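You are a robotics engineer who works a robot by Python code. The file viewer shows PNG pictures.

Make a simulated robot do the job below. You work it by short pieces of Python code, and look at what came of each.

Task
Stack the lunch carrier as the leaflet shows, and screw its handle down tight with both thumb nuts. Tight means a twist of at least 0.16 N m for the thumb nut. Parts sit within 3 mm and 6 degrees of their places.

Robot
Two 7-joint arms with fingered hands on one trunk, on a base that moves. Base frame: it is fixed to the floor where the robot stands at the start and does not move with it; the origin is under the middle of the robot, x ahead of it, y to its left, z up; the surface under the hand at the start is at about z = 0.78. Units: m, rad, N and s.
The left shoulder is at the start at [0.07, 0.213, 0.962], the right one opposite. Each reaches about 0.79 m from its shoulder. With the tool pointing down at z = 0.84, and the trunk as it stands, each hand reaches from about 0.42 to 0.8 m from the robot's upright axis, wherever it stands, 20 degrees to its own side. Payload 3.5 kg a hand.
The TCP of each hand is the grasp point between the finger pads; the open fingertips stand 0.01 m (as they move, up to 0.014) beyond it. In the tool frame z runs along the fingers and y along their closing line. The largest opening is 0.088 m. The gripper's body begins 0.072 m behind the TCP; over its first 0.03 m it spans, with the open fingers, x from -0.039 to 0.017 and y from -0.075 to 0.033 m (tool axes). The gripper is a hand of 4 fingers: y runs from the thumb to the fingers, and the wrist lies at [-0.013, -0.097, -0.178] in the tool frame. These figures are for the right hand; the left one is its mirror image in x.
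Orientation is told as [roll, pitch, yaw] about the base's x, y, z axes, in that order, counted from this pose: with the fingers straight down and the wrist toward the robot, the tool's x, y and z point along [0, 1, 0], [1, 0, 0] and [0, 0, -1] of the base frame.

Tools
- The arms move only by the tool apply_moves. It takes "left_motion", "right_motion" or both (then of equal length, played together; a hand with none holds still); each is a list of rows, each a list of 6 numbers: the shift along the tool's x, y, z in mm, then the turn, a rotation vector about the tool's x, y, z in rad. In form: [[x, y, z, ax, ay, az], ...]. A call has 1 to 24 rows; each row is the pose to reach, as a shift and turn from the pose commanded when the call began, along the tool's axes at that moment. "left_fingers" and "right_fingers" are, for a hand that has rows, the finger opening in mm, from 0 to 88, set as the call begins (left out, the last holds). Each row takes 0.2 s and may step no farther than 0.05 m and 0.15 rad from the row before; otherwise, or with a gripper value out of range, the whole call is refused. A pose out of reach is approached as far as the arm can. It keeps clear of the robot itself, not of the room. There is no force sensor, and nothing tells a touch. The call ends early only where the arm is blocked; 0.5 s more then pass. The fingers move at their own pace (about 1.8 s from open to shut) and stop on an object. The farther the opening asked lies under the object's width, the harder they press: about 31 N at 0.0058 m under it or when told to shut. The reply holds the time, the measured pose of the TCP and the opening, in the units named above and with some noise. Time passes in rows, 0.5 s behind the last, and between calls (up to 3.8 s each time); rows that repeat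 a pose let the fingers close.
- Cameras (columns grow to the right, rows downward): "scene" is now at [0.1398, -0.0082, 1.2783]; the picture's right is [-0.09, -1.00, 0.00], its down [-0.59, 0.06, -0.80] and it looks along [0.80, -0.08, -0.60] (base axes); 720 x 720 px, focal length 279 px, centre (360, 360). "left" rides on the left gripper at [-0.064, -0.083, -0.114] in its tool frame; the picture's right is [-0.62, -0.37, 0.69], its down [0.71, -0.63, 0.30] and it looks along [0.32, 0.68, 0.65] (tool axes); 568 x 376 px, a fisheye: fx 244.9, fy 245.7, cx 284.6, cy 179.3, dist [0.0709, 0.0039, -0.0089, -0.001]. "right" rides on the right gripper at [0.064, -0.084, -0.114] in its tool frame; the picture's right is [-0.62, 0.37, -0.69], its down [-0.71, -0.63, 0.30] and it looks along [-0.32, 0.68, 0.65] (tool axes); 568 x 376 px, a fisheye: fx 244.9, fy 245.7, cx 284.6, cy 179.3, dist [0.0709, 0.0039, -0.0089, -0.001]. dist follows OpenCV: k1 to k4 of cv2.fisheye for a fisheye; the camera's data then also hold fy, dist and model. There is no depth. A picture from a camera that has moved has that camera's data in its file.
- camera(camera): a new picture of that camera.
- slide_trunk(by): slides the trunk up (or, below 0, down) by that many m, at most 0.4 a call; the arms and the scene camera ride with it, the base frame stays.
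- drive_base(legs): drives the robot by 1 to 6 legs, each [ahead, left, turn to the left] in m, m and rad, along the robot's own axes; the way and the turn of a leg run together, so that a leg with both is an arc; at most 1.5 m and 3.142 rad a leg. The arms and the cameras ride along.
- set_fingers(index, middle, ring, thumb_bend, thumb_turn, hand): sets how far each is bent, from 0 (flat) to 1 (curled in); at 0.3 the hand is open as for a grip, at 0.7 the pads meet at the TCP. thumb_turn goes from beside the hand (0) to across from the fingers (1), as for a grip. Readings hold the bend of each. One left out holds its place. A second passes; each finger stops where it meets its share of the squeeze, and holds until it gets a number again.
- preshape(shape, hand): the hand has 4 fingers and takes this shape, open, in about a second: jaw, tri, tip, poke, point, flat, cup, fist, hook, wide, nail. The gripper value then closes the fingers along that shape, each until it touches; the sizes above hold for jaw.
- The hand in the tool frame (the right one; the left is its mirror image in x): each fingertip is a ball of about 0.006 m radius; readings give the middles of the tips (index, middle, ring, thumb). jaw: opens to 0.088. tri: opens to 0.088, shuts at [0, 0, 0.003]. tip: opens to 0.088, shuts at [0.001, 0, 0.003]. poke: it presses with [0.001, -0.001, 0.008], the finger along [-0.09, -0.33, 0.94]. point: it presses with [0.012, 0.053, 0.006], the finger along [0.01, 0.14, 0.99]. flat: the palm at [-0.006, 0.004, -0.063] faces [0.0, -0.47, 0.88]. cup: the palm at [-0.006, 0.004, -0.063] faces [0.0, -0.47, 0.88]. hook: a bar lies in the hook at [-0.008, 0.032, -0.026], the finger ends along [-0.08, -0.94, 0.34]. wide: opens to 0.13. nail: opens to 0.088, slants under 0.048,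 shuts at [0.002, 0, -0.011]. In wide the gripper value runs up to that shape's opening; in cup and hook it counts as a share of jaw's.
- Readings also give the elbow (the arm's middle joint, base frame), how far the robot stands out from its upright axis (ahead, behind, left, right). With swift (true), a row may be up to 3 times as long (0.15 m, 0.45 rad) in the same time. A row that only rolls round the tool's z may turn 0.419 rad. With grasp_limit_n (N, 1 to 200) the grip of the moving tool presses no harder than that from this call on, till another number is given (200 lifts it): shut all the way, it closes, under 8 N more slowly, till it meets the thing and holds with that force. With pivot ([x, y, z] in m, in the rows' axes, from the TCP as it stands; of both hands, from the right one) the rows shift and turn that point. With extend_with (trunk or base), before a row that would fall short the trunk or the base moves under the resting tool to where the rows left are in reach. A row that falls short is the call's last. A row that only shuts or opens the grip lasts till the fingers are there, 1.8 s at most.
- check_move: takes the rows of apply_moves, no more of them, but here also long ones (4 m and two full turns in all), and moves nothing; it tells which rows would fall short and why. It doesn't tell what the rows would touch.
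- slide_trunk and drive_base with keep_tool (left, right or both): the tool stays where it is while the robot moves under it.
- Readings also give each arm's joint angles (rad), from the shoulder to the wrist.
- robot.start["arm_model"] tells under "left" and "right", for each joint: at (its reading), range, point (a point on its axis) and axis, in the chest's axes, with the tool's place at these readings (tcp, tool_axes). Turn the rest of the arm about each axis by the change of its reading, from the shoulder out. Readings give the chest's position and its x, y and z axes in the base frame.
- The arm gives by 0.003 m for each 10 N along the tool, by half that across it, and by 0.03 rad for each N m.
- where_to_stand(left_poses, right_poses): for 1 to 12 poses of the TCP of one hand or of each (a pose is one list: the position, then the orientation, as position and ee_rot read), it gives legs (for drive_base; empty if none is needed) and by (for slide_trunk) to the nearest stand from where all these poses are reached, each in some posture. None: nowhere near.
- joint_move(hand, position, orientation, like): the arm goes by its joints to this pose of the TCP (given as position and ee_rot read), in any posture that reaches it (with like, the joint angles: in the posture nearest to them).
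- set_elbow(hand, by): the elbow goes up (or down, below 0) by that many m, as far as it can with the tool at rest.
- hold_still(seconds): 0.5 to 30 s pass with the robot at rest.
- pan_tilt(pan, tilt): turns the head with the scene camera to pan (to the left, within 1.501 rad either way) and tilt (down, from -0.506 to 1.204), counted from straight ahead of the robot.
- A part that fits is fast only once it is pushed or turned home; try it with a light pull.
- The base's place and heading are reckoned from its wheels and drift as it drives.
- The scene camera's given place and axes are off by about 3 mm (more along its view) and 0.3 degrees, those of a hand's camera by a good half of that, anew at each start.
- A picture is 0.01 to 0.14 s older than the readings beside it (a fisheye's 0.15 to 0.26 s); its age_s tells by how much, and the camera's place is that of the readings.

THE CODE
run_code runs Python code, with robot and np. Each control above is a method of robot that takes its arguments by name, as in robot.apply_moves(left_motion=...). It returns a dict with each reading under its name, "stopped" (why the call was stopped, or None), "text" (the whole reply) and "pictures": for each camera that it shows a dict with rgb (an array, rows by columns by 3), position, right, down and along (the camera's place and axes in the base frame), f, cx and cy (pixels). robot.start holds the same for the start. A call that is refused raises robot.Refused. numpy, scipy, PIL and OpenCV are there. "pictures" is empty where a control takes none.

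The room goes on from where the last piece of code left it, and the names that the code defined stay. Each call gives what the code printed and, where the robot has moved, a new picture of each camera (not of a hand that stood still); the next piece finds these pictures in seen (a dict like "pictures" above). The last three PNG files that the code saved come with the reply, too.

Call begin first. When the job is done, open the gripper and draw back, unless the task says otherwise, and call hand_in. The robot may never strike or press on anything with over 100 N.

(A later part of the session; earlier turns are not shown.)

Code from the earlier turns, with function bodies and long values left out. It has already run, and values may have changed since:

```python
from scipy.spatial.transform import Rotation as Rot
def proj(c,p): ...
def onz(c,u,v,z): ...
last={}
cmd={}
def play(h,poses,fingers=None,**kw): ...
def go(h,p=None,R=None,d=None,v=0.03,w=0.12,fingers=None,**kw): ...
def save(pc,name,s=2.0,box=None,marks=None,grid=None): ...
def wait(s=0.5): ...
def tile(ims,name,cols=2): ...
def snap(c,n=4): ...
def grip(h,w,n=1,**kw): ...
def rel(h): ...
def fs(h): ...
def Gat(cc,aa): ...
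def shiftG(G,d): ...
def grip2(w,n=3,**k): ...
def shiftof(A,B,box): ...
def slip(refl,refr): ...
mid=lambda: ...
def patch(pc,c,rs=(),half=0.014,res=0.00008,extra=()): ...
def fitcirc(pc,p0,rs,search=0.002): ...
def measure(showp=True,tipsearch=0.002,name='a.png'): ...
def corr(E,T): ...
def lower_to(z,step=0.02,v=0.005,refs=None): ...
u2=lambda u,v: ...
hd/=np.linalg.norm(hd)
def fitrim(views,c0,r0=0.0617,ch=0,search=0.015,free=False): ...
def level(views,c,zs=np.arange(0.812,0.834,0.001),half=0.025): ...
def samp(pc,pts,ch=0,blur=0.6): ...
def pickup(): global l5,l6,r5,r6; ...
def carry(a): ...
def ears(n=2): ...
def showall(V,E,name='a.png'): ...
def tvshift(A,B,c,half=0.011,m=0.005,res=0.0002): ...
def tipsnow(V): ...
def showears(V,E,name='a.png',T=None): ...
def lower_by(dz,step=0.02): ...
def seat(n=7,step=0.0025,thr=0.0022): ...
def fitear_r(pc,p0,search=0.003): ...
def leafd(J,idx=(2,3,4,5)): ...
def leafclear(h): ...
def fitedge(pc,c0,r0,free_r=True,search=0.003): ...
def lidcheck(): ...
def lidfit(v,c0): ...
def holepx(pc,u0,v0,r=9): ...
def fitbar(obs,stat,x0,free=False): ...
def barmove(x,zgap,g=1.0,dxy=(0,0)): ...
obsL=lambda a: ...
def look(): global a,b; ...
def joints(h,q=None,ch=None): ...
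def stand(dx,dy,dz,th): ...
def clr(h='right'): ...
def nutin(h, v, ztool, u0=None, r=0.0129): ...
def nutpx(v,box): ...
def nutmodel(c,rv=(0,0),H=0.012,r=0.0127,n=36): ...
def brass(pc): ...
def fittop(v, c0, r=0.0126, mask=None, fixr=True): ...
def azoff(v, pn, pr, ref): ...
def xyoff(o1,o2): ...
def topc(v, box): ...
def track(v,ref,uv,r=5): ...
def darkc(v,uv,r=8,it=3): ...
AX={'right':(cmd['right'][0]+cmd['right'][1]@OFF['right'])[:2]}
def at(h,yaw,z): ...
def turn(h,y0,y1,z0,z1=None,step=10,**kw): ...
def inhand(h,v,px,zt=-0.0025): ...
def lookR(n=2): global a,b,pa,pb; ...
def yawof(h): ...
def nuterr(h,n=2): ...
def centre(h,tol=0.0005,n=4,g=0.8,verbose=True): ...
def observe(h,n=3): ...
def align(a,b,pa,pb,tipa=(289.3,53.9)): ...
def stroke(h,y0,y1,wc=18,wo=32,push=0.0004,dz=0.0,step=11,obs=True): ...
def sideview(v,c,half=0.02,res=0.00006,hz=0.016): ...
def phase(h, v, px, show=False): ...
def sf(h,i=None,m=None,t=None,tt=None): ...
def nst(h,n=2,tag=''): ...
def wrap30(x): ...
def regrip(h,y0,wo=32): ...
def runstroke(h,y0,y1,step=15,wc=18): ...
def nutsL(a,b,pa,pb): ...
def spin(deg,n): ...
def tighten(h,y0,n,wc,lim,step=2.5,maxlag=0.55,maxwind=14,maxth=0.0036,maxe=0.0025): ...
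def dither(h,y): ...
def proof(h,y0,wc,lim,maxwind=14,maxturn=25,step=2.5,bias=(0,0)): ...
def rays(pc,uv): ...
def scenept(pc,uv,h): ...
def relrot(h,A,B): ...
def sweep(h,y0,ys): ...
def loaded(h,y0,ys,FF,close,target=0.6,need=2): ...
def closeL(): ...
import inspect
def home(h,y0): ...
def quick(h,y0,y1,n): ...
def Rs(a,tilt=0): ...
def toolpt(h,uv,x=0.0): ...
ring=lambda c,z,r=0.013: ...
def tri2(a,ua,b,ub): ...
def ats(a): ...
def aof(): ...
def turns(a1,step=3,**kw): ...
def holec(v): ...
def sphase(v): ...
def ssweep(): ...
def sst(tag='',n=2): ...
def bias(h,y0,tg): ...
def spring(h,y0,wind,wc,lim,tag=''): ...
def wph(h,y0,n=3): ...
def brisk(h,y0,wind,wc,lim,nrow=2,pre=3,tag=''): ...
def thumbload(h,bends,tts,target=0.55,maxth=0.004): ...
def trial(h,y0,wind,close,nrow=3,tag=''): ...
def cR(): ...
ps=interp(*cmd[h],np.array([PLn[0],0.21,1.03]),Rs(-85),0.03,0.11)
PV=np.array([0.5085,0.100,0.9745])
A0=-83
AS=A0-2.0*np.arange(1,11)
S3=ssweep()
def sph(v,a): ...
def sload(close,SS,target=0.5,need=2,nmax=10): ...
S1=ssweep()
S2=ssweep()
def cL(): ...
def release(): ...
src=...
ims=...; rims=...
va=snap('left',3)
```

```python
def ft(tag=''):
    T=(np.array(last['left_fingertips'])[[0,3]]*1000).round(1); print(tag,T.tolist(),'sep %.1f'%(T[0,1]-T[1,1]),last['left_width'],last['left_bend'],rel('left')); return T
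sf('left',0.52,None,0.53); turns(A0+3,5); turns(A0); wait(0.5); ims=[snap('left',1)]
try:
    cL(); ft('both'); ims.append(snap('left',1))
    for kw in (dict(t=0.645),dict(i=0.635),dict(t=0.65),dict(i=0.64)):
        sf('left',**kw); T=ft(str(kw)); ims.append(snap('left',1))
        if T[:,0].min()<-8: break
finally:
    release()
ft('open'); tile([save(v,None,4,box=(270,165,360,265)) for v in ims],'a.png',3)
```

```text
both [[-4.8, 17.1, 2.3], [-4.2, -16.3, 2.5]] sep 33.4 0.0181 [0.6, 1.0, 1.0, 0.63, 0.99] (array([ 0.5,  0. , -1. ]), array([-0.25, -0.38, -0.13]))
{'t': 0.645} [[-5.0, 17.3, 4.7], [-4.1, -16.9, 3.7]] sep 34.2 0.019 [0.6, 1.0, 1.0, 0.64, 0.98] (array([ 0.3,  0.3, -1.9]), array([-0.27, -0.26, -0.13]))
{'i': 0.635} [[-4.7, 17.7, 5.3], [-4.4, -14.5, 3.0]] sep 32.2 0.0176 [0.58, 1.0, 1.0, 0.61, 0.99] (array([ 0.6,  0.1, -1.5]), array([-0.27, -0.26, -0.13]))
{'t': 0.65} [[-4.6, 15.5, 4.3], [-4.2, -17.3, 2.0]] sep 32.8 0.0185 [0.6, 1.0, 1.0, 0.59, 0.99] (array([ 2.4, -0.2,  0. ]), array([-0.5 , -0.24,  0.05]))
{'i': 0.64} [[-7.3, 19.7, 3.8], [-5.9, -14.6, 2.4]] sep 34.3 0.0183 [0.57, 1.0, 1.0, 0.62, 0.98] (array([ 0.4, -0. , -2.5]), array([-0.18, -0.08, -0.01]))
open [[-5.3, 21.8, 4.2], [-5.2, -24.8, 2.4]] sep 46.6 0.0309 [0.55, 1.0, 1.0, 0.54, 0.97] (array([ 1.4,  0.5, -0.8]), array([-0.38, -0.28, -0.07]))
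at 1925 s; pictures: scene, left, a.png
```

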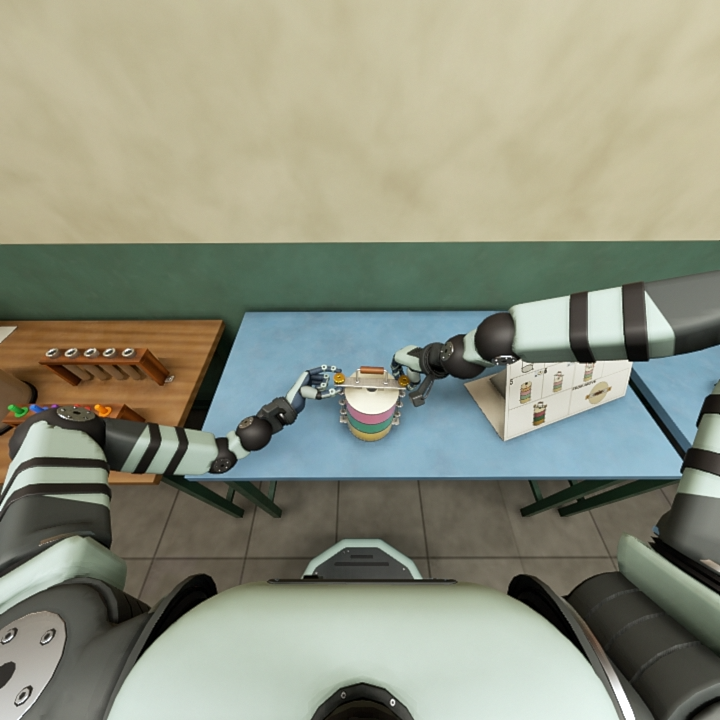

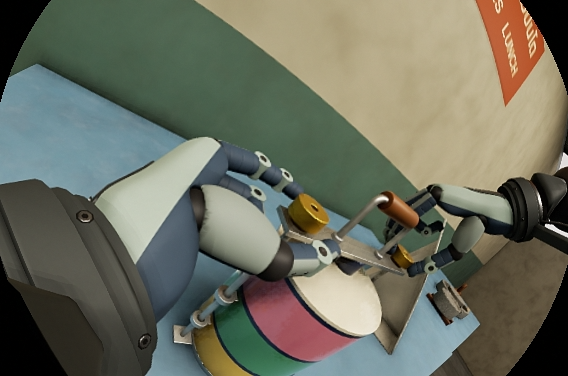

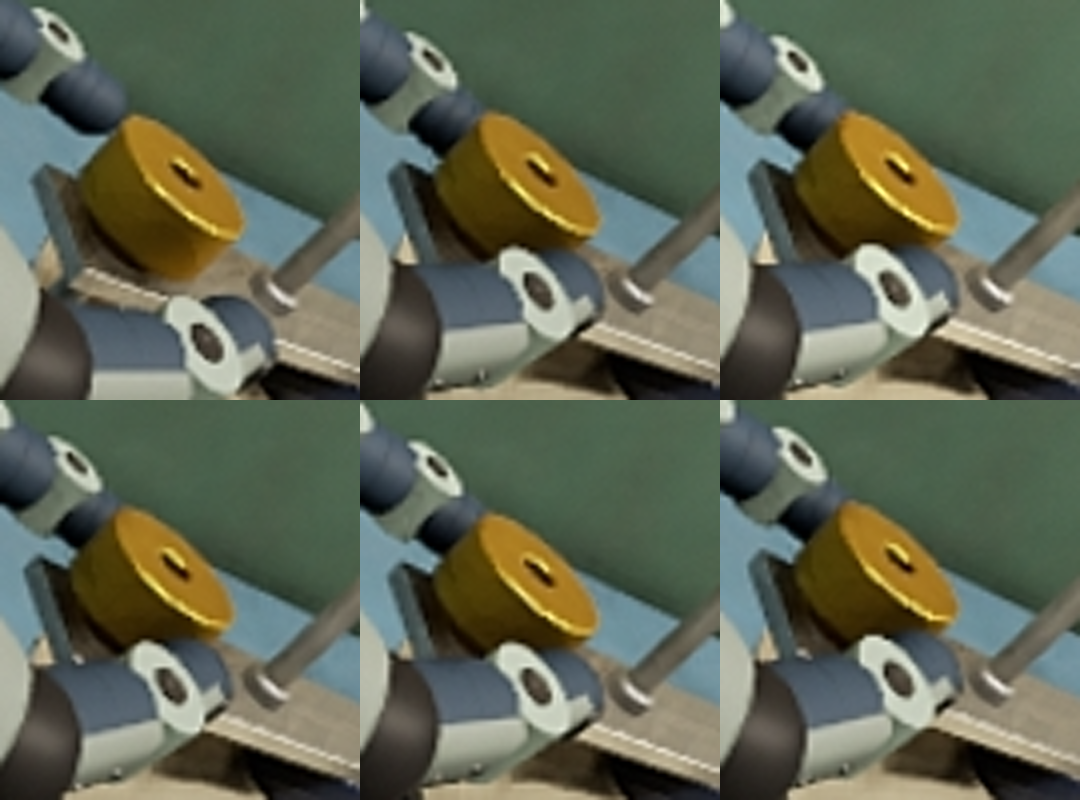

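```python
def mph(SS):
    z=[]
    for S in SS:
        for k,a in enumerate(AS[:len(S)]):
            p,am=sph(S[k][1],a)
            if am>0: z.append(am*np.exp(12j*np.radians(p)))
    z=np.array(z); m=z.mean(); return round(np.degrees(np.angle(m))/12%30,1),round(np.degrees(np.std((z/m).imag)/np.sqrt(len(z)))/12,2)
def barhead(v):
    pass
print('before',mph([S1]),mph([S2]))
def stroke(wind,nrow,close):
    sf('left',0.53,None,0.54); turns(A0+3,5); turns(A0); wait(0.5); vo=snap('left',1)
    try:
        close(); T=ft('shut')
        play('left',[ats(A0-wind*i/nrow) for i in range(1,nrow+1)]); T=ft('wound %d'%wind); v=snap('left',1)
    finally:
        release()
    return vo,v
def cL2(): sf('left',0.565,None,0.575); sf('left',0.622,None,0.632)
o=stroke(14,2,cL2); sf('left',0.52,None,0.53); S4=ssweep(); print('after',mph([S4]))
tile([save(v,None,4,box=(270,165,360,265)) for v in o],'a.png',3); nst('right',3,'steady')
```

```text
before (np.float64(0.9), np.float64(0.63)) (np.float64(1.4), np.float64(0.64))
shut [[-3.8, 15.8, 3.4], [-4.0, -16.5, 2.8]] sep 32.3 0.018 [0.6, 1.0, 1.0, 0.63, 0.99] (array([ 1.5,  0.4, -0.9]), array([-0.52, -0.12,  0.16]))
wound 14 [[-4.4, 17.1, 3.8], [-4.5, -17.7, 2.8]] sep 34.8 0.0194 [0.6, 1.0, 1.0, 0.62, 0.99] (array([ 0.6,  2. , -1. ]), array([-0.42, -0.01,  0.01]))
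after (np.float64(0.9), np.float64(0.46))
steady r yaw 34.0 e [-1.7 -0.3] ph 7.1 world 11.1 (a0.08 n95) lag -0.14 rel [ 1.2  0.1 -0.3] w 0.0191 [0.61, 0.61, 0.95, 0.58, 1.0] x [4.7, -9.6, -0.1]
at 1945 s; pictures: scene, left, a.png
```

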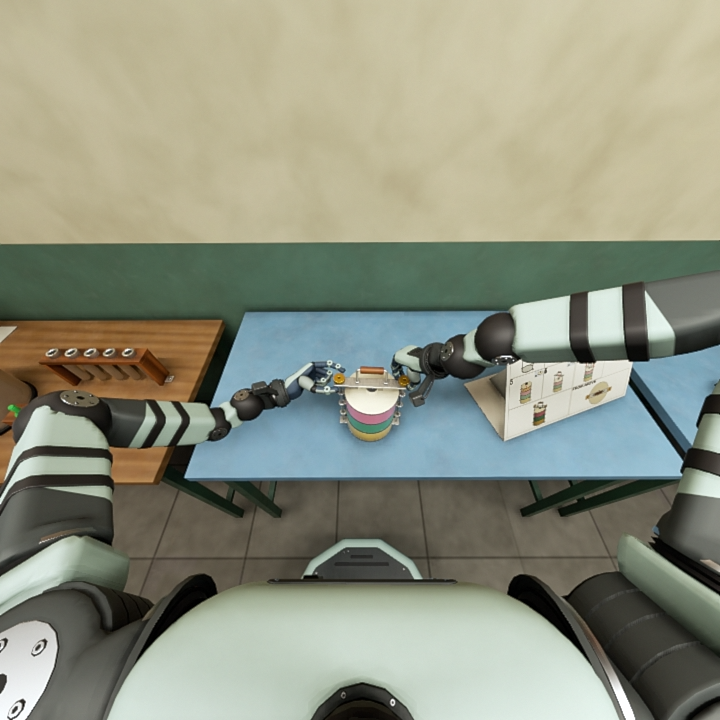

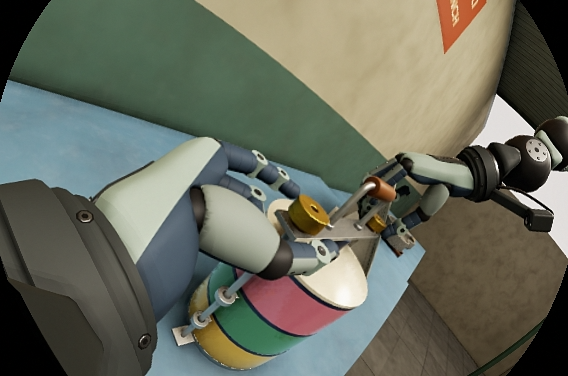

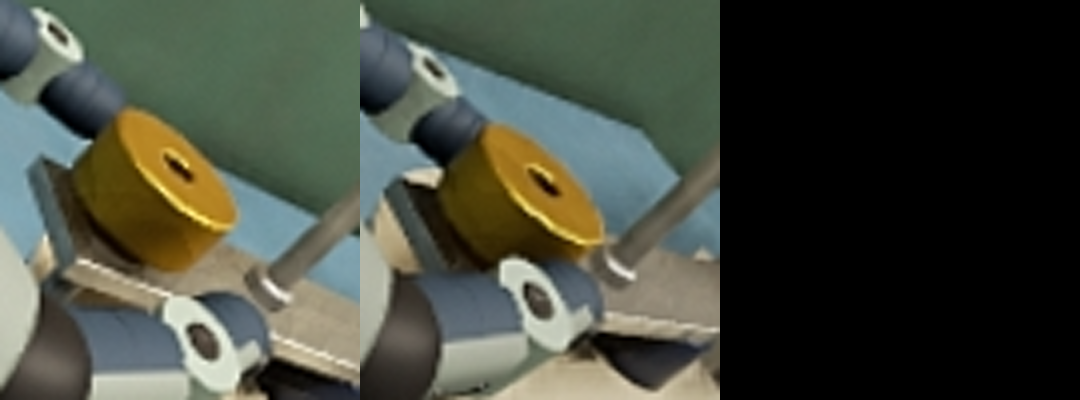

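```python
turns(A0+3,5); turns(A0,grasp_limit_n=24); wait(0.5)
try:
    rec,ims,rims=sload(cL2,(S1,S2,S4),target=0.5)
finally:
    release()
wait(0.5); va=snap('left',3); print('open ph %.1f (a%.2f)'%sph(va,aof()),rel('left'))
tile([save(v,None,3,box=(270,165,360,265)) for v in ims+[va]],'a.png',7)
```

```text
open ph 4.1 (a0.06) (array([-0.1, -0. , -1.5]), array([-0.16, -0.19, -0.07]))
shut (array([-0.5,  0.1, -1.1]), array([-0.16, -0.19,  0.05])) 0.0183 [[-4.1, 16.5, 3.5], [-3.6, -15.3, 2.7]] [315.94 207.99]
turn  2.0 give cam [-0.15 -0.31  0.01] read 0.05 (first 0.11) -> 0.01 N m ph 0.3 (a0.08) px [-1.7  0.7] w 0.0184 [[-3.7, 18.3, 3.3], [-3.6, -15.3, 2.7]]
turn  4.0 give cam [-0.03 -0.27  0.22] read 0.27 (first 0.27) -> 0.13 N m ph 0.4 (a0.13) px [-1.5  0.8] w 0.0183 [[-4.3, 16.9, 4.2], [-3.6, -15.3, 2.7]]
turn  6.0 give cam [ 0.12 -0.3   0.03] read 0.13 (first 0.13) -> 0.02 N m ph 2.2 (a0.14) px [-1.2  0.5] w 0.0184 [[-4.3, 16.9, 4.2], [-3.6, -15.3, 2.7]]
turn  8.0 give cam [ 0.14 -0.36  0.22] read 0.19 (first 0.19) -> 0.13 N m ph 1.7 (a0.11) px [-0.7  0.6] w 0.0184 [[-4.3, 16.9, 4.2], [-3.6, -15.3, 2.7]]
turn 10.0 give cam [ 0.07 -0.41  0.04] read -0.15 (first 0.08) -> 0.02 N m ph 2.5 (a0.08) px [-0.1  0.6] w 0.0186 [[-4.3, 16.9, 4.2], [-3.6, -15.3, 2.7]]
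turn 12.0 give cam [-0.05 -0.46  0.06] read 0.11 (first 0.11) -> 0.03 N m ph 1.5 (a0.10) px [-0.  1.] w 0.0185 [[-4.3, 16.9, 4.2], [-3.6, -15.3, 2.7]]
turn 14.0 give cam [ 0.14 -0.19  0.27] read 0.21 (first 0.27) -> 0.16 N m ph 4.0 (a0.10) px [0.1 1.1] w 0.0185 [[-4.3, 16.9, 4.2], [-3.6, -15.3, 2.7]]
turn 16.0 give cam [ 0.08 -0.07  0.27] read 0.21 (first 0.32) -> 0.16 N m ph 1.1 (a0.07) px [0.2 1.3] w 0.0185 [[-2.8, 16.9, 4.4], [-3.6, -15.3, 2.7]]
turn 18.0 give cam [ 0.11 -0.07  0.14] read 0.16 (first 0.27) -> 0.08 N m ph 25.6 (a0.06) px [-0.9  1. ] w 0.0185 [[-2.8, 16.9, 4.4], [-3.6, -15.3, 2.7]]
turn 20.0 give cam [ 0.09 -0.2   0.2 ] read 0.26 (first 0.21) -> 0.12 N m ph 0.9 (a0.11) px [-0.6  0.6] w 0.0185 [[-2.8, 16.9, 4.4], [-3.6, -15.3, 2.7]]
open ph 1.7 (a0.09) (array([ 1. ,  0.3, -1.1]), array([-0.02, -0.29,  0.05]))
at 1961 s; pictures: scene, left, a.png
```

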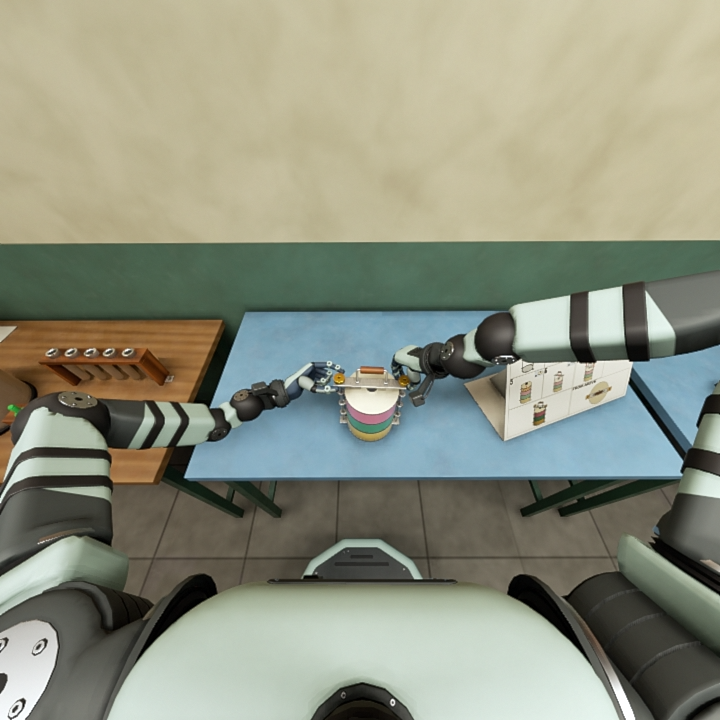

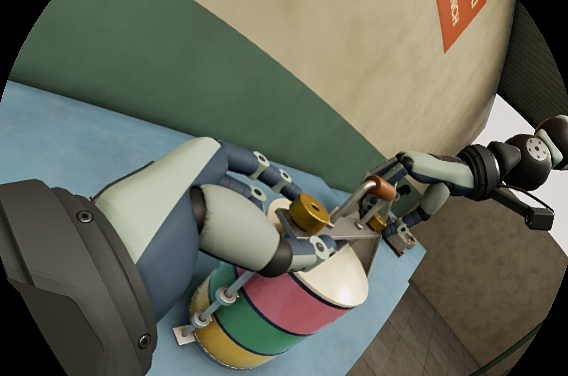

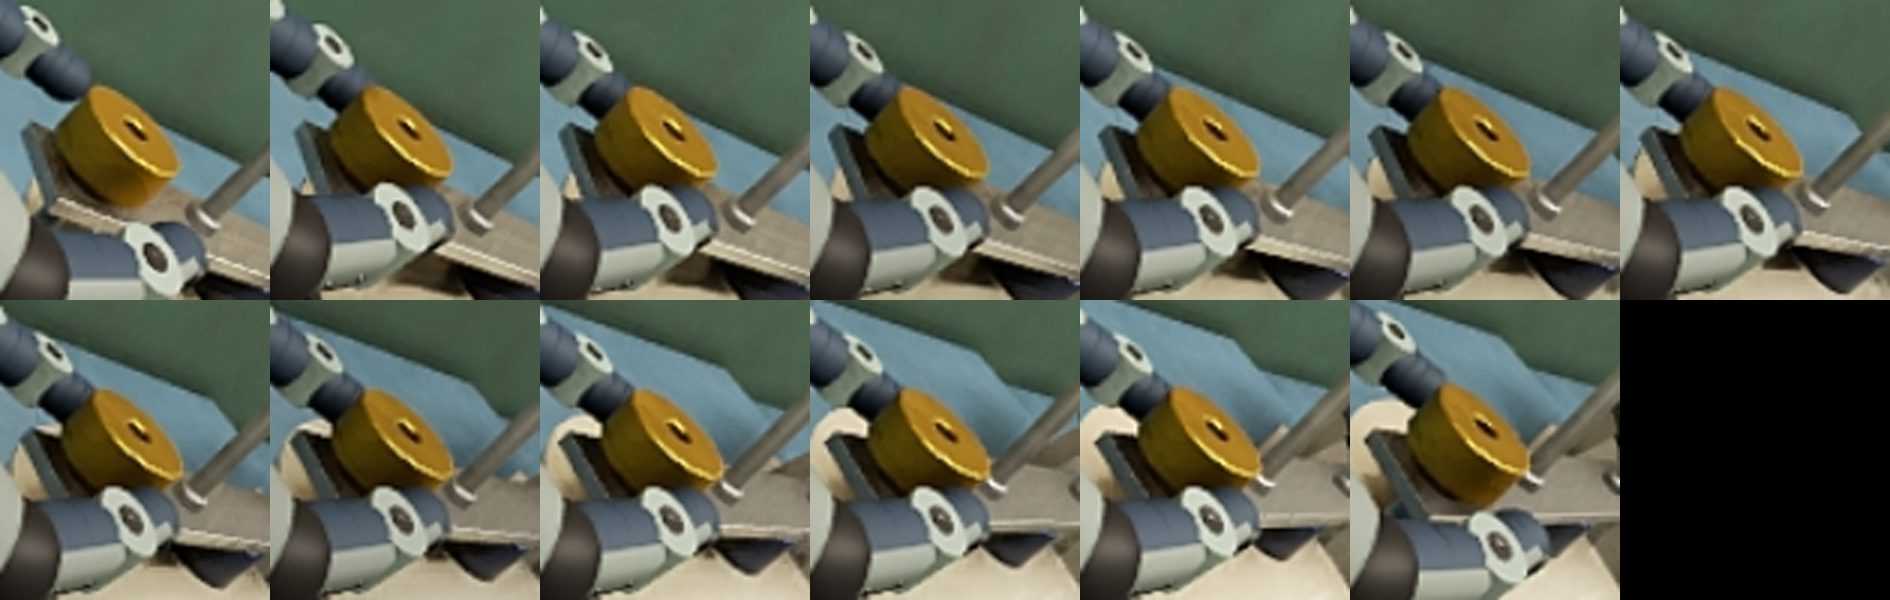

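```python
def bstroke(wind,nrow,close,lim=None):
    sf('left',0.53,None,0.54); turns(A0+3,5); turns(A0,**({'grasp_limit_n':lim} if lim else {})); wait(0.5); out=[]
    try:
        if close: close()
        else: wait(1.0)
        T0=(np.array(last['left_fingertips'])[[0,3]]*1000).round(1)
        play('left',[ats(A0-wind*i/nrow) for i in range(1,nrow+1)]); out.append(rel('left')[1][2]); T=(np.array(last['left_fingertips'])[[0,3]]*1000).round(1)
        if T[:,0].min()>-8:
            wait(0.5); out.append(rel('left')[1][2])
    finally:
        if close: release()
        else: wait(1.0)
    out.append(rel('left')[1][2])
    print('loaded' if close else 'free  ',lim,np.round(out,2),T0.tolist() if close else '',T.tolist() if close else ''); return out
BF=[bstroke(12,3,None) for k in range(3)]
BL=[bstroke(12,3,cL2,18) for k in range(2)]
```

```text
free   None [-0.33 -0.21 -0.21]  
free   None [-0.33 -0.21 -0.21]  
free   None [-0.21 -0.21 -0.21]  
loaded 18 [ 0.07  0.07 -0.04] [[-6.0, 17.1, 3.9], [-3.9, -15.3, 2.8]] [[-5.6, 16.0, 4.3], [-3.3, -17.7, 3.5]]
loaded 18 [-0.21 -0.21 -0.27] [[-5.2, 18.1, 4.2], [-3.4, -15.5, 3.1]] [[-5.2, 18.1, 4.2], [-3.4, -15.5, 3.1]]
at 1996 s; pictures: scene, left
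```

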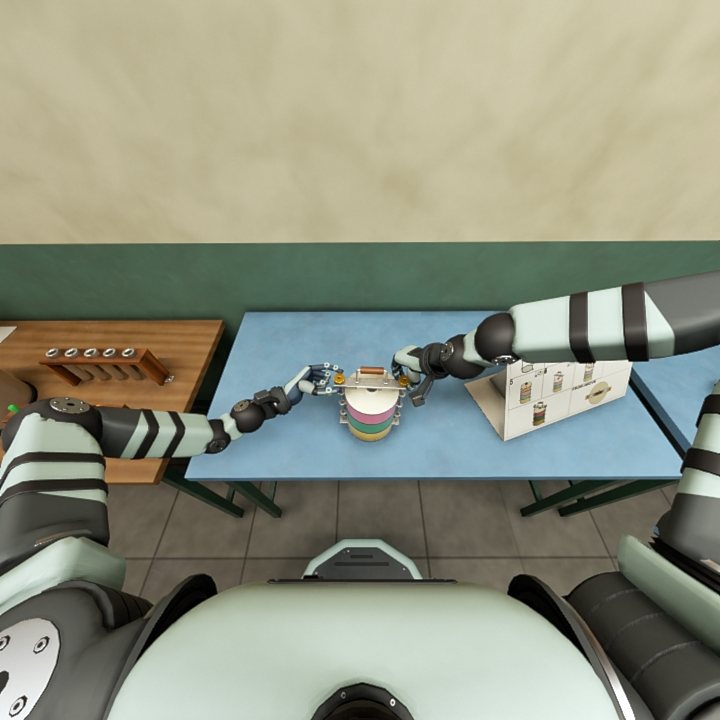

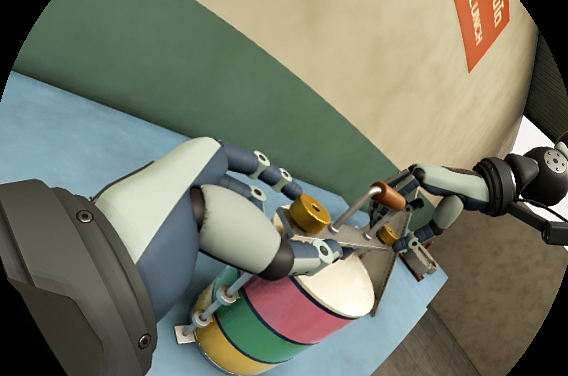

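```python
sf('left',0.52,None,0.53); S5=ssweep(); print('now',mph([S5]),'before',mph([S4]))
print([np.round(sph(S5[k][1],a),2).tolist() for k,a in enumerate(AS)])
nst('right',3,'steady'); vr=snap('right',4)
tile([save(S[k][1],None,6,box=(280,175,350,250)) for S in (S4,S5) for k in (0,4,8)],'a.png',3)
tile([save(rims[0],None,8,box=(185,10,255,75)),save(vr,None,8,box=(185,10,255,75))],'b.png',2)
```

```text
now (np.float64(0.8), np.float64(0.48)) before (np.float64(0.9), np.float64(0.46))
[[29.1, 0.05], [1.9, 0.1], [2.6, 0.15], [29.5, 0.09], [1.2, 0.14], [0.0, 0.1], [3.1, 0.1], [29.5, 0.08], [29.3, 0.1], [29.3, 0.1]]
steady r yaw 34.0 e [-1.9 -0.3] ph 6.9 world 10.9 (a0.09 n95) lag -0.08 rel [-0.1  0.8 -1.1] w 0.0191 [0.61, 0.61, 0.95, 0.58, 1.0] x [4.7, -9.6, -0.1]
at 2010 s; pictures: scene, left, a.png, b.png
```

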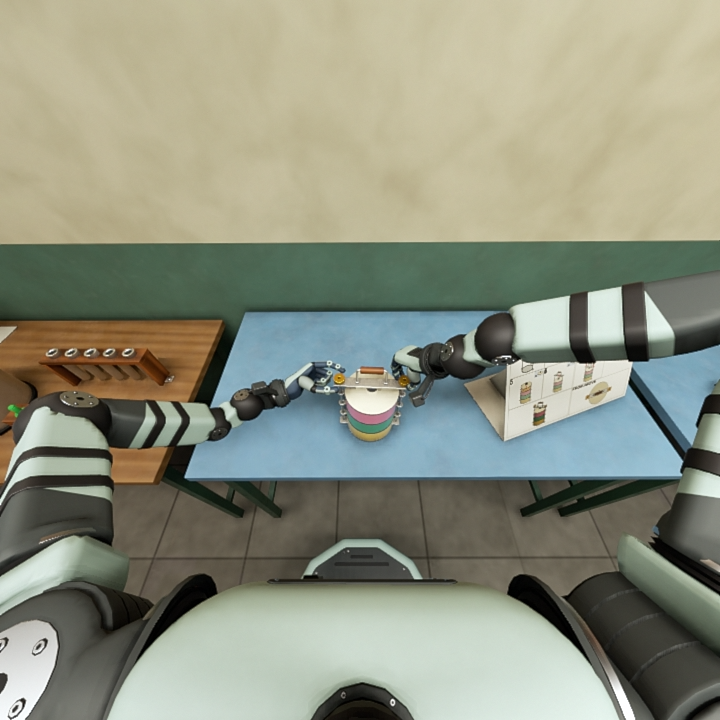

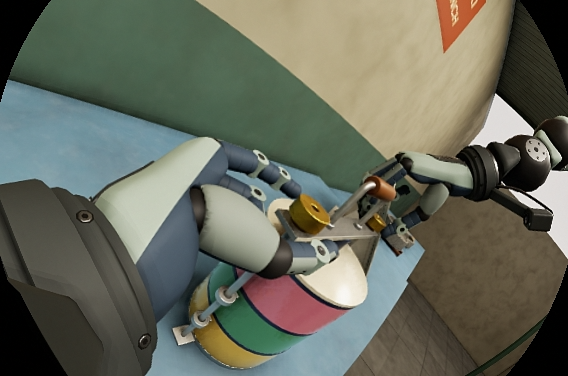

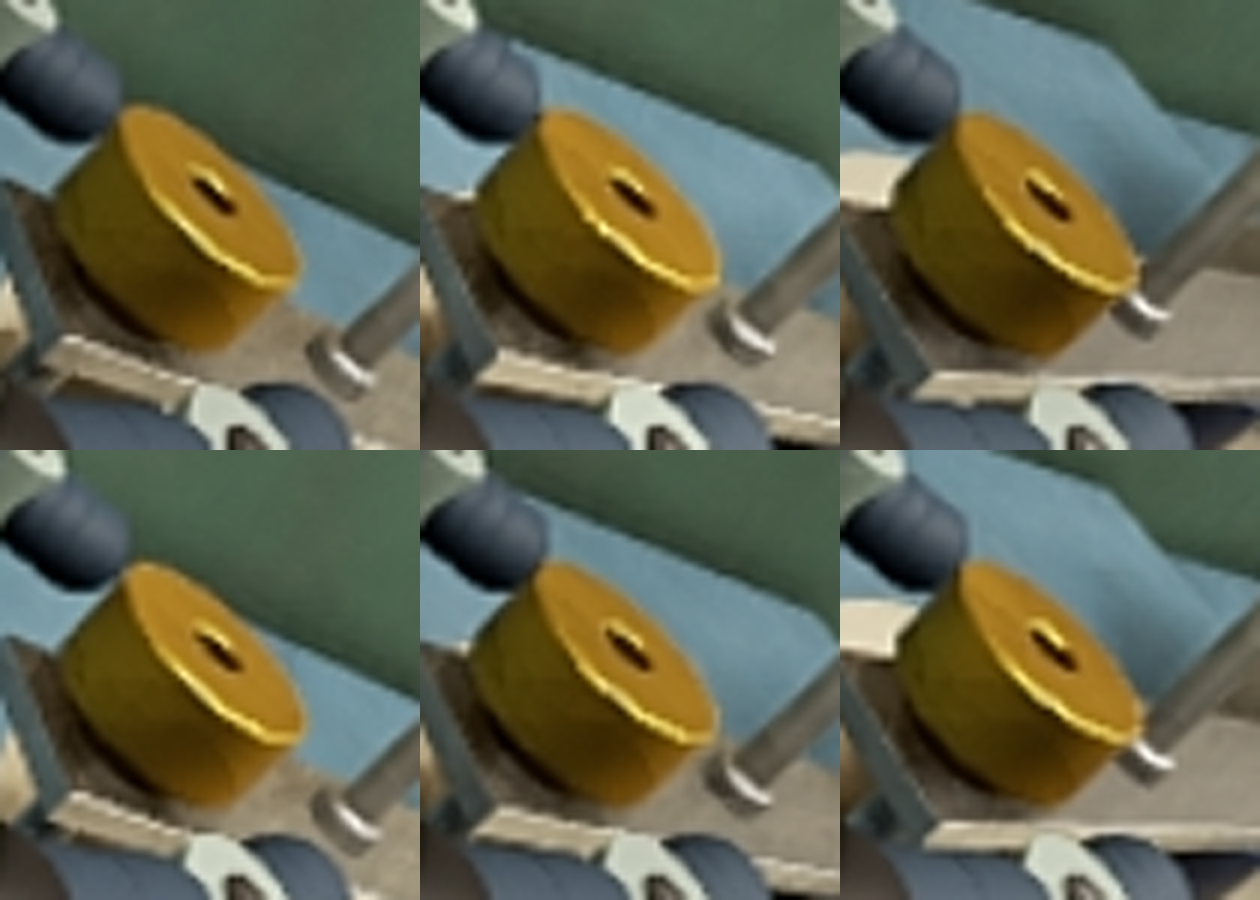

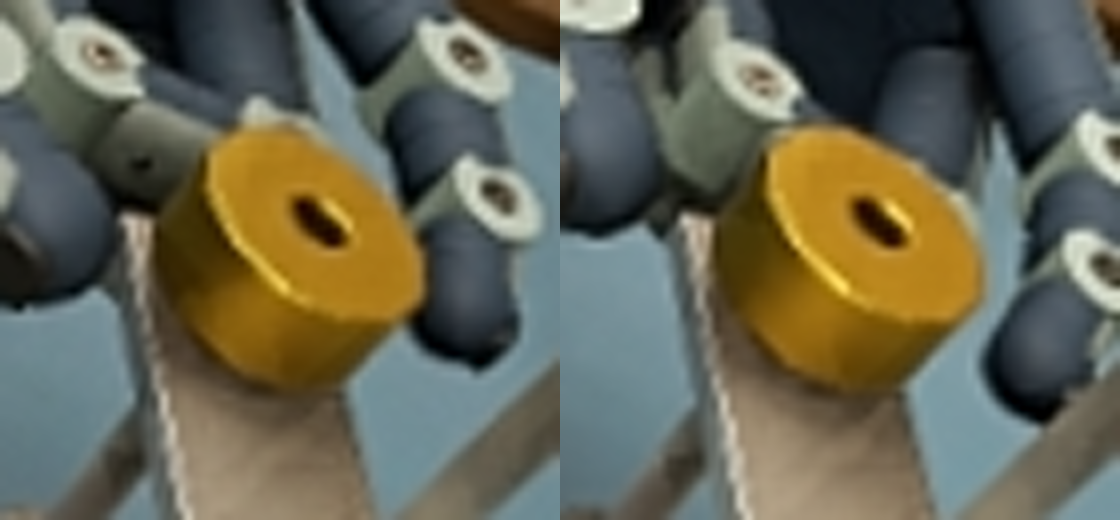

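```python
A0=-76
BF=[bstroke(25,3,None) for k in range(3)]
BL=[bstroke(25,3,cL2,24) for k in range(1)]
wait(0.5); v=snap('left',2); save(v,'a.png',5,box=(260,160,370,275)); nst('right',3,'steady')
```

```text
free   None [-0.06  0.06  0.06]  
free   None [-0.4  -0.4  -0.29]  
free   None [-0.23 -0.17 -0.06]  
loaded 24 [-0.17 -0.17 -0.17] [[-3.4, 17.2, 4.2], [-4.3, -16.4, 3.6]] [[-5.8, 17.2, 4.9], [-4.1, -17.3, 4.0]]
steady r yaw 34.0 e [-2.  -0.3] ph 7.8 world 11.8 (a0.08 n95) lag -0.08 rel [-0.1  0.8 -1.1] w 0.019 [0.61, 0.61, 0.95, 0.58, 1.0] x [5.0, -9.6, -0.1]
at 2039 s; pictures: scene, left, a.png
```

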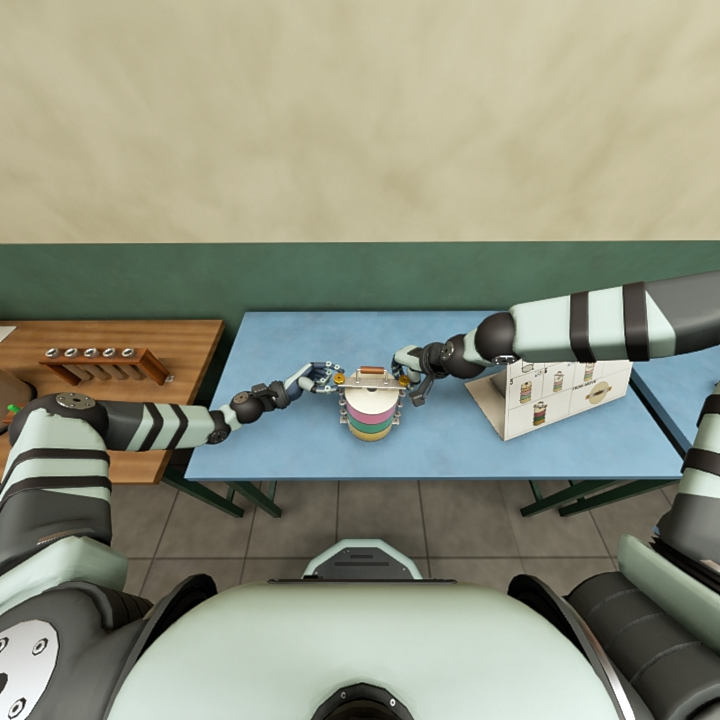

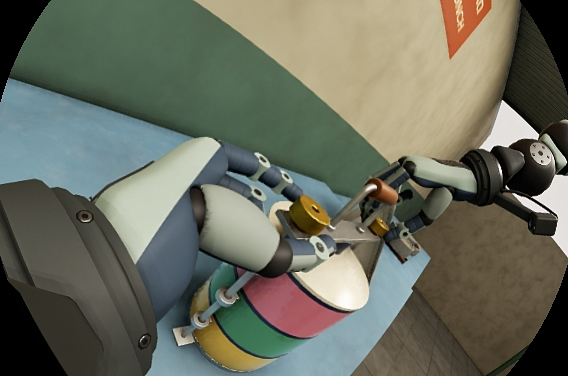

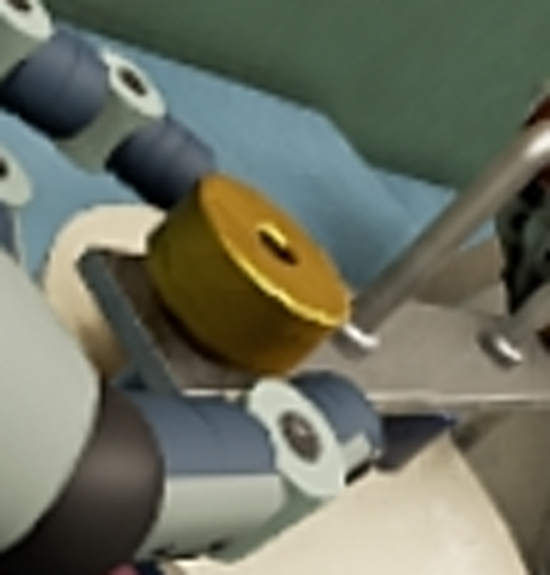

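```python
A0=-83; sf('left',0.52,None,0.53); turns(A0+3,5); turns(A0,grasp_limit_n=18); wait(0.5)
def heading():
    vs=snap('scene',4); out=[]
    for c in (NLw,NRw):
        u,v=proj(vs,[c[0],c[1],0.981]); u0,v0=int(round(u)),int(round(v)); r=16
        w=vs['rgb'][v0-r:v0+r+1,u0-r:u0+r+1].astype(float); m=((w[...,0]-w[...,2])>70)&((w[...,1]-w[...,2])>45)&(w[...,2]<60)
        Y,X=np.nonzero(m); out.append(onz(vs,u0-r+X.mean(),v0-r+Y.mean(),0.982)[:2])
    return np.round(np.array(out)*1000,1).tolist(),round(np.degrees(np.arctan2(out[1][0]-out[0][0],out[0][1]-out[1][1])),1),vs
NLw=PV[:2].copy(); NRw=AX['right'].copy(); print('start',heading()[:2])
try:
    cL2(); ft('shut')
    p0,R0=cmd['right']; C=np.r_[PV[:2],p0[2]]; ps=[]
    for i in range(1,4):
        Qm=Rot.from_euler('z',2.5*i,degrees=True).as_matrix(); ps.append((C+Qm@(p0-C),Qm@R0))
    play('right',ps); AX['right']=cmd['right'][0][:2].copy(); ft('carrier turned'); nst('right',2,'r')
finally:
    release()
grip('right',38,3); go('right',d=[0,0,0.035],v=0.012); wait(0.5); NRw=AX['right'].copy()
hd=heading(); print('turned',hd[:2]); save(hd[2],'a.png',6,box=(290,340,450,470))
```

```text
start ([[509.1, 95.7], [502.9, -46.0]], np.float64(-2.5))
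shut [[-4.8, 16.8, 3.6], [-4.2, -16.0, 2.5]] sep 32.8 0.0183 [0.59, 1.0, 1.0, 0.63, 0.99] (array([ 0.5,  0. , -1.9]), array([-0.43,  0.12,  0.11]))
!! stopped None err [-0.002  -0.0012  0.0007] 0.5901191929328758
time: 2045.7
left_position: [0.7382, 0.0821, 0.9742]
left_ee_rot: [-1.577, -0.003, -0.33]
left_width: 0.0184
left_shape: fingers
left_bend: [0.6, 1.0, 1.0, 0.63, 0.99]
left_fingertips: [[-0.0055, 0.0165, 0.004], [0.008, -0.0058, -0.0478], [0.0209, -0.0082, -0.0523], [-0.0036, -0.0168, 0.0032]]
left_joint angles: [1.339, 0.798, 0.754, 1.894, -0.997, 0.134, -0.429]
left_elbow: [0.7127, 0.4943, 1.131
Traceback (most recent call last):
  File "code239", line 15, in <module>
    play('right',ps); AX['right']=cmd['right'][0][:2].copy(); ft('carrier turned'); nst('right',2,'r')
    ~~~~^^^^^^^^^^^^
  File "code6", line 43, in play
    print('!! stopped',r['stopped'],'err',p-ch[-1][0],ea); print(r['text'][:400]); sync(h,2); raise RuntimeError('move fell short')
                                                                                              ^^^^^^^^^^^^^^^^^^^^^^^^^^^^^^^^^^^^^
RuntimeError: move fell short
at 2048 s; pictures: scene, right, left
```

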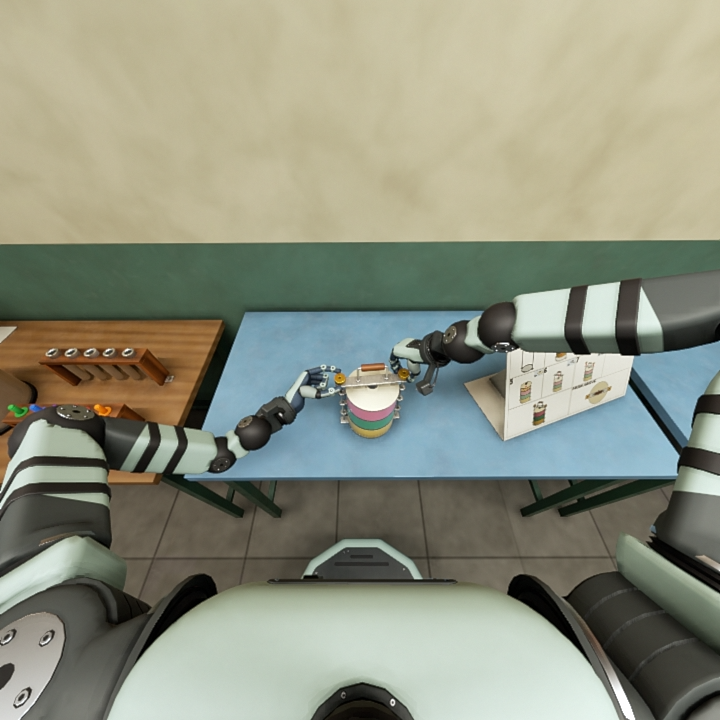

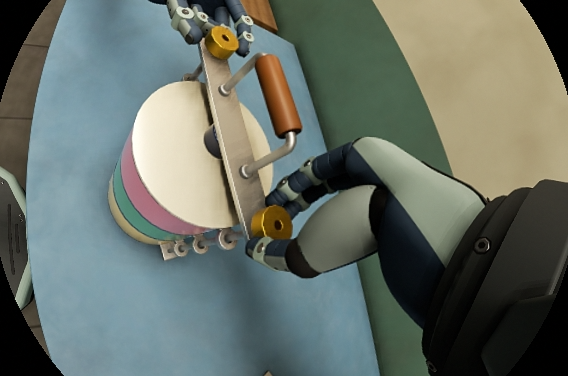

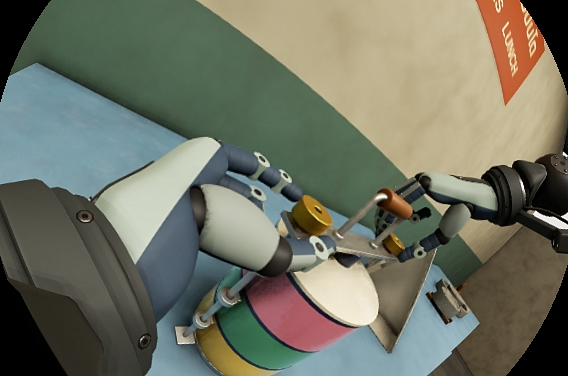

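```python
R0=np.array([[0,1,0],[1,0,0],[0,0,-1.]]); cmd['right']=ps[-1]; wait(0.5)
print(rel('right'),rel('left'),yawof('right'))
assert np.abs(rel('right')[1]).max()<1 and np.abs(rel('left')[1]).max()<1
AX['right']=cmd['right'][0][:2].copy(); nst('right',2,'r')
grip('right',38,3); go('right',d=[0,0,0.035],v=0.012); wait(0.5); NRw=AX['right'].copy()
hd=heading(); print('turned',hd[:2]); save(hd[2],'a.png',6,box=(290,340,450,470))
```

```text
(array([-0.5, -0.7, -0.3]), array([-0.15,  0.25, -0.19])) (array([-0. ,  2. , -2.1]), array([-0.35, -0.1 , -0.3 ])) 41.50000000000001
r r yaw 41.5 e [-2.8 -0.8] ph 9.5 world 21.0 (a0.14 n90) lag -0.19 rel [-0.5 -0.7 -0.3] w 0.0198 [0.61, 0.61, 0.95, 0.61, 1.0] x [4.5, -8.9, -0.9]
turned ([[508.0, 93.8], [522.1, -49.5]], np.float64(5.6))
at 2052 s; pictures: scene, right, a.png
```

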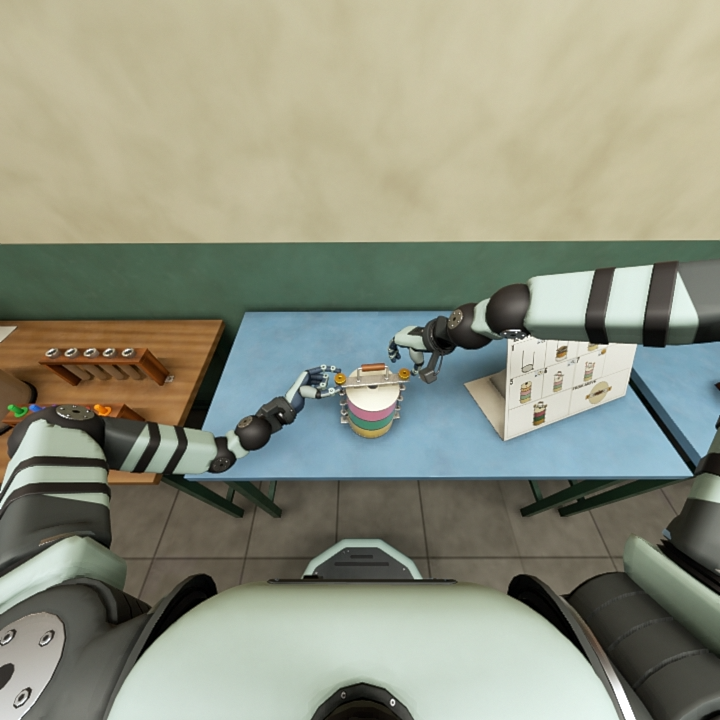

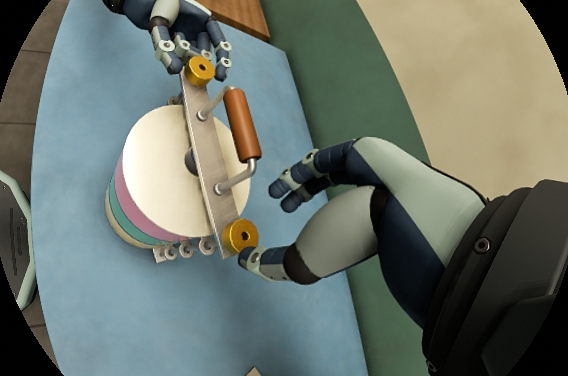

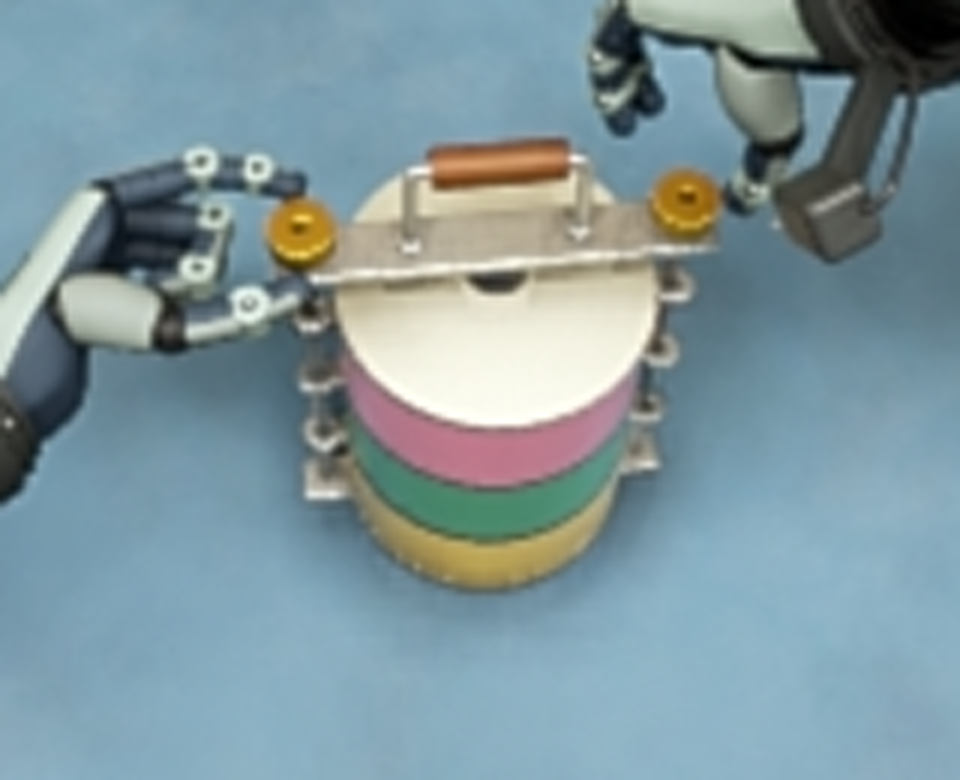

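```python
PV[:2]+=[-0.0005,-0.002]; turns(A0+3,5); turns(A0); wait(0.5); v=snap('left',2); print(holec(v))
try:
    cL2(); ft('shut'); print(heading()[:2])
    for k in range(1,6):
        play('left',[ats(A0-2*k)]); T=ft('%d'%(2*k)); hd=heading(); print('   ',hd[:2]); NRw=np.array(hd[0][1])/1000
        if T[:,0].min()<-8.3 or hd[1]<-1.5: break
finally:
    release()
wait(0.5); hd=heading(); print('end',hd[:2]); save(hd[2],'a.png',6,box=(290,340,450,470))
```

```text
[317.22 210.17]
shut [[-5.0, 16.0, 4.0], [-4.1, -17.4, 3.0]] sep 33.4 0.0183 [0.61, 1.0, 1.0, 0.63, 0.99] (array([ 0.1,  1.9, -1. ]), array([-0.46, -0.11, -0.07]))
([[509.6, 94.0], [522.1, -49.5]], np.float64(5.0))
2 [[-5.0, 15.5, 2.3], [-3.8, -18.0, 2.6]] sep 33.5 0.0183 [0.61, 1.0, 1.0, 0.62, 0.99] (array([ 0.4,  1.9, -1.2]), array([ 0.1 ,  0.01, -0.07]))
    ([[509.1, 93.7], [522.0, -49.4]], np.float64(5.2))
4 [[-5.0, 15.5, 2.3], [-3.8, -18.0, 2.6]] sep 33.5 0.0183 [0.61, 1.0, 1.0, 0.62, 0.98] (array([ 1.3,  1.8, -2. ]), array([-0.13,  0.11, -0.14]))
    ([[508.8, 93.8], [521.9, -49.3]], np.float64(5.2))
6 [[-5.0, 15.5, 2.3], [-3.8, -18.0, 2.6]] sep 33.5 0.0184 [0.61, 1.0, 1.0, 0.62, 0.98] (array([ 1.6,  1.8, -1.6]), array([-0.12, -0.17, -0.08]))
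    ([[508.3, 93.6], [522.1, -49.3]], np.float64(5.5))
8 [[-5.0, 15.5, 2.3], [-3.8, -18.0, 2.6]] sep 33.5 0.0184 [0.61, 1.0, 1.0, 0.62, 0.99] (array([ 1.4,  1.7, -1.8]), array([-0.18, -0.05, -0.03]))
    ([[508.4, 93.6], [521.7, -49.3]], np.float64(5.3))
10 [[-5.0, 15.5, 2.3], [-3.8, -18.0, 2.6]] sep 33.5 0.0183 [0.61, 1.0, 1.0, 0.62, 0.99] (array([ 1.3,  2.4, -1.7]), array([-0.13,  0.01,  0.08]))
    ([[508.4, 94.1], [521.7, -49.5]], np.float64(5.3))
end ([[507.8, 93.7], [521.7, -49.3]], np.float64(5.5))
at 2060 s; pictures: scene, left, a.png
```

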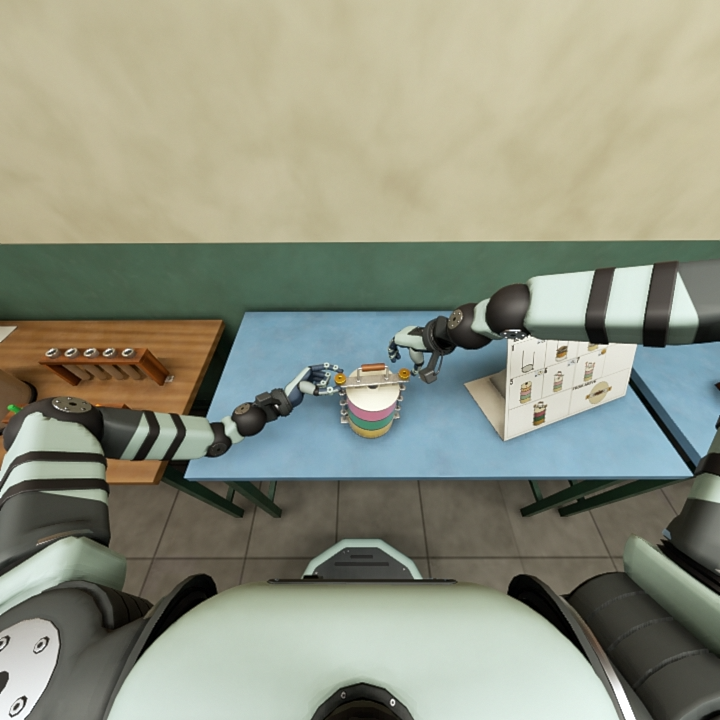

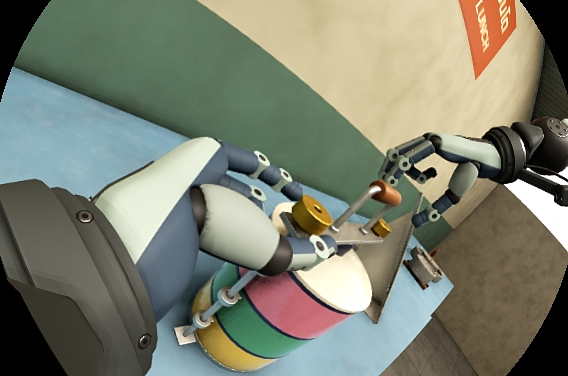

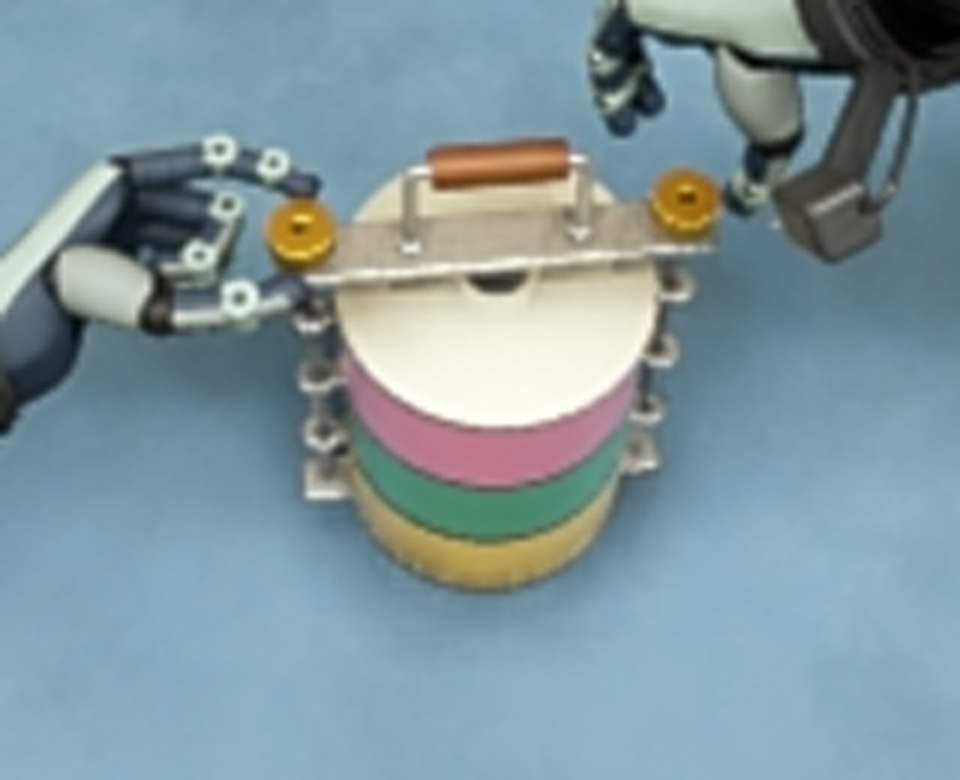

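```python
sf('left',0.52,None,0.53); S6=ssweep(); print('nut',mph([S6]),'expected if unturned',0.9+8.0)
bstroke(12,2,cL2,18); wait(0.5); hd=heading(); print('after brisk',hd[:2]); NRw=np.array(hd[0][1])/1000
sf('left',0.52,None,0.53); S7=ssweep(); print('nut',mph([S7]))
```

```text
nut (np.float64(8.3), np.float64(0.6)) expected if unturned 8.9
loaded 18 [ 0.07  0.07 -0.04] [[-3.7, 16.4, 3.7], [-4.0, -16.9, 2.4]] [[-4.4, 16.6, 3.7], [-4.0, -16.9, 2.4]]
after brisk ([[508.2, 93.6], [521.7, -49.4]], np.float64(5.4))
nut (np.float64(7.8), np.float64(0.45))
at 2096 s; pictures: scene, left
```

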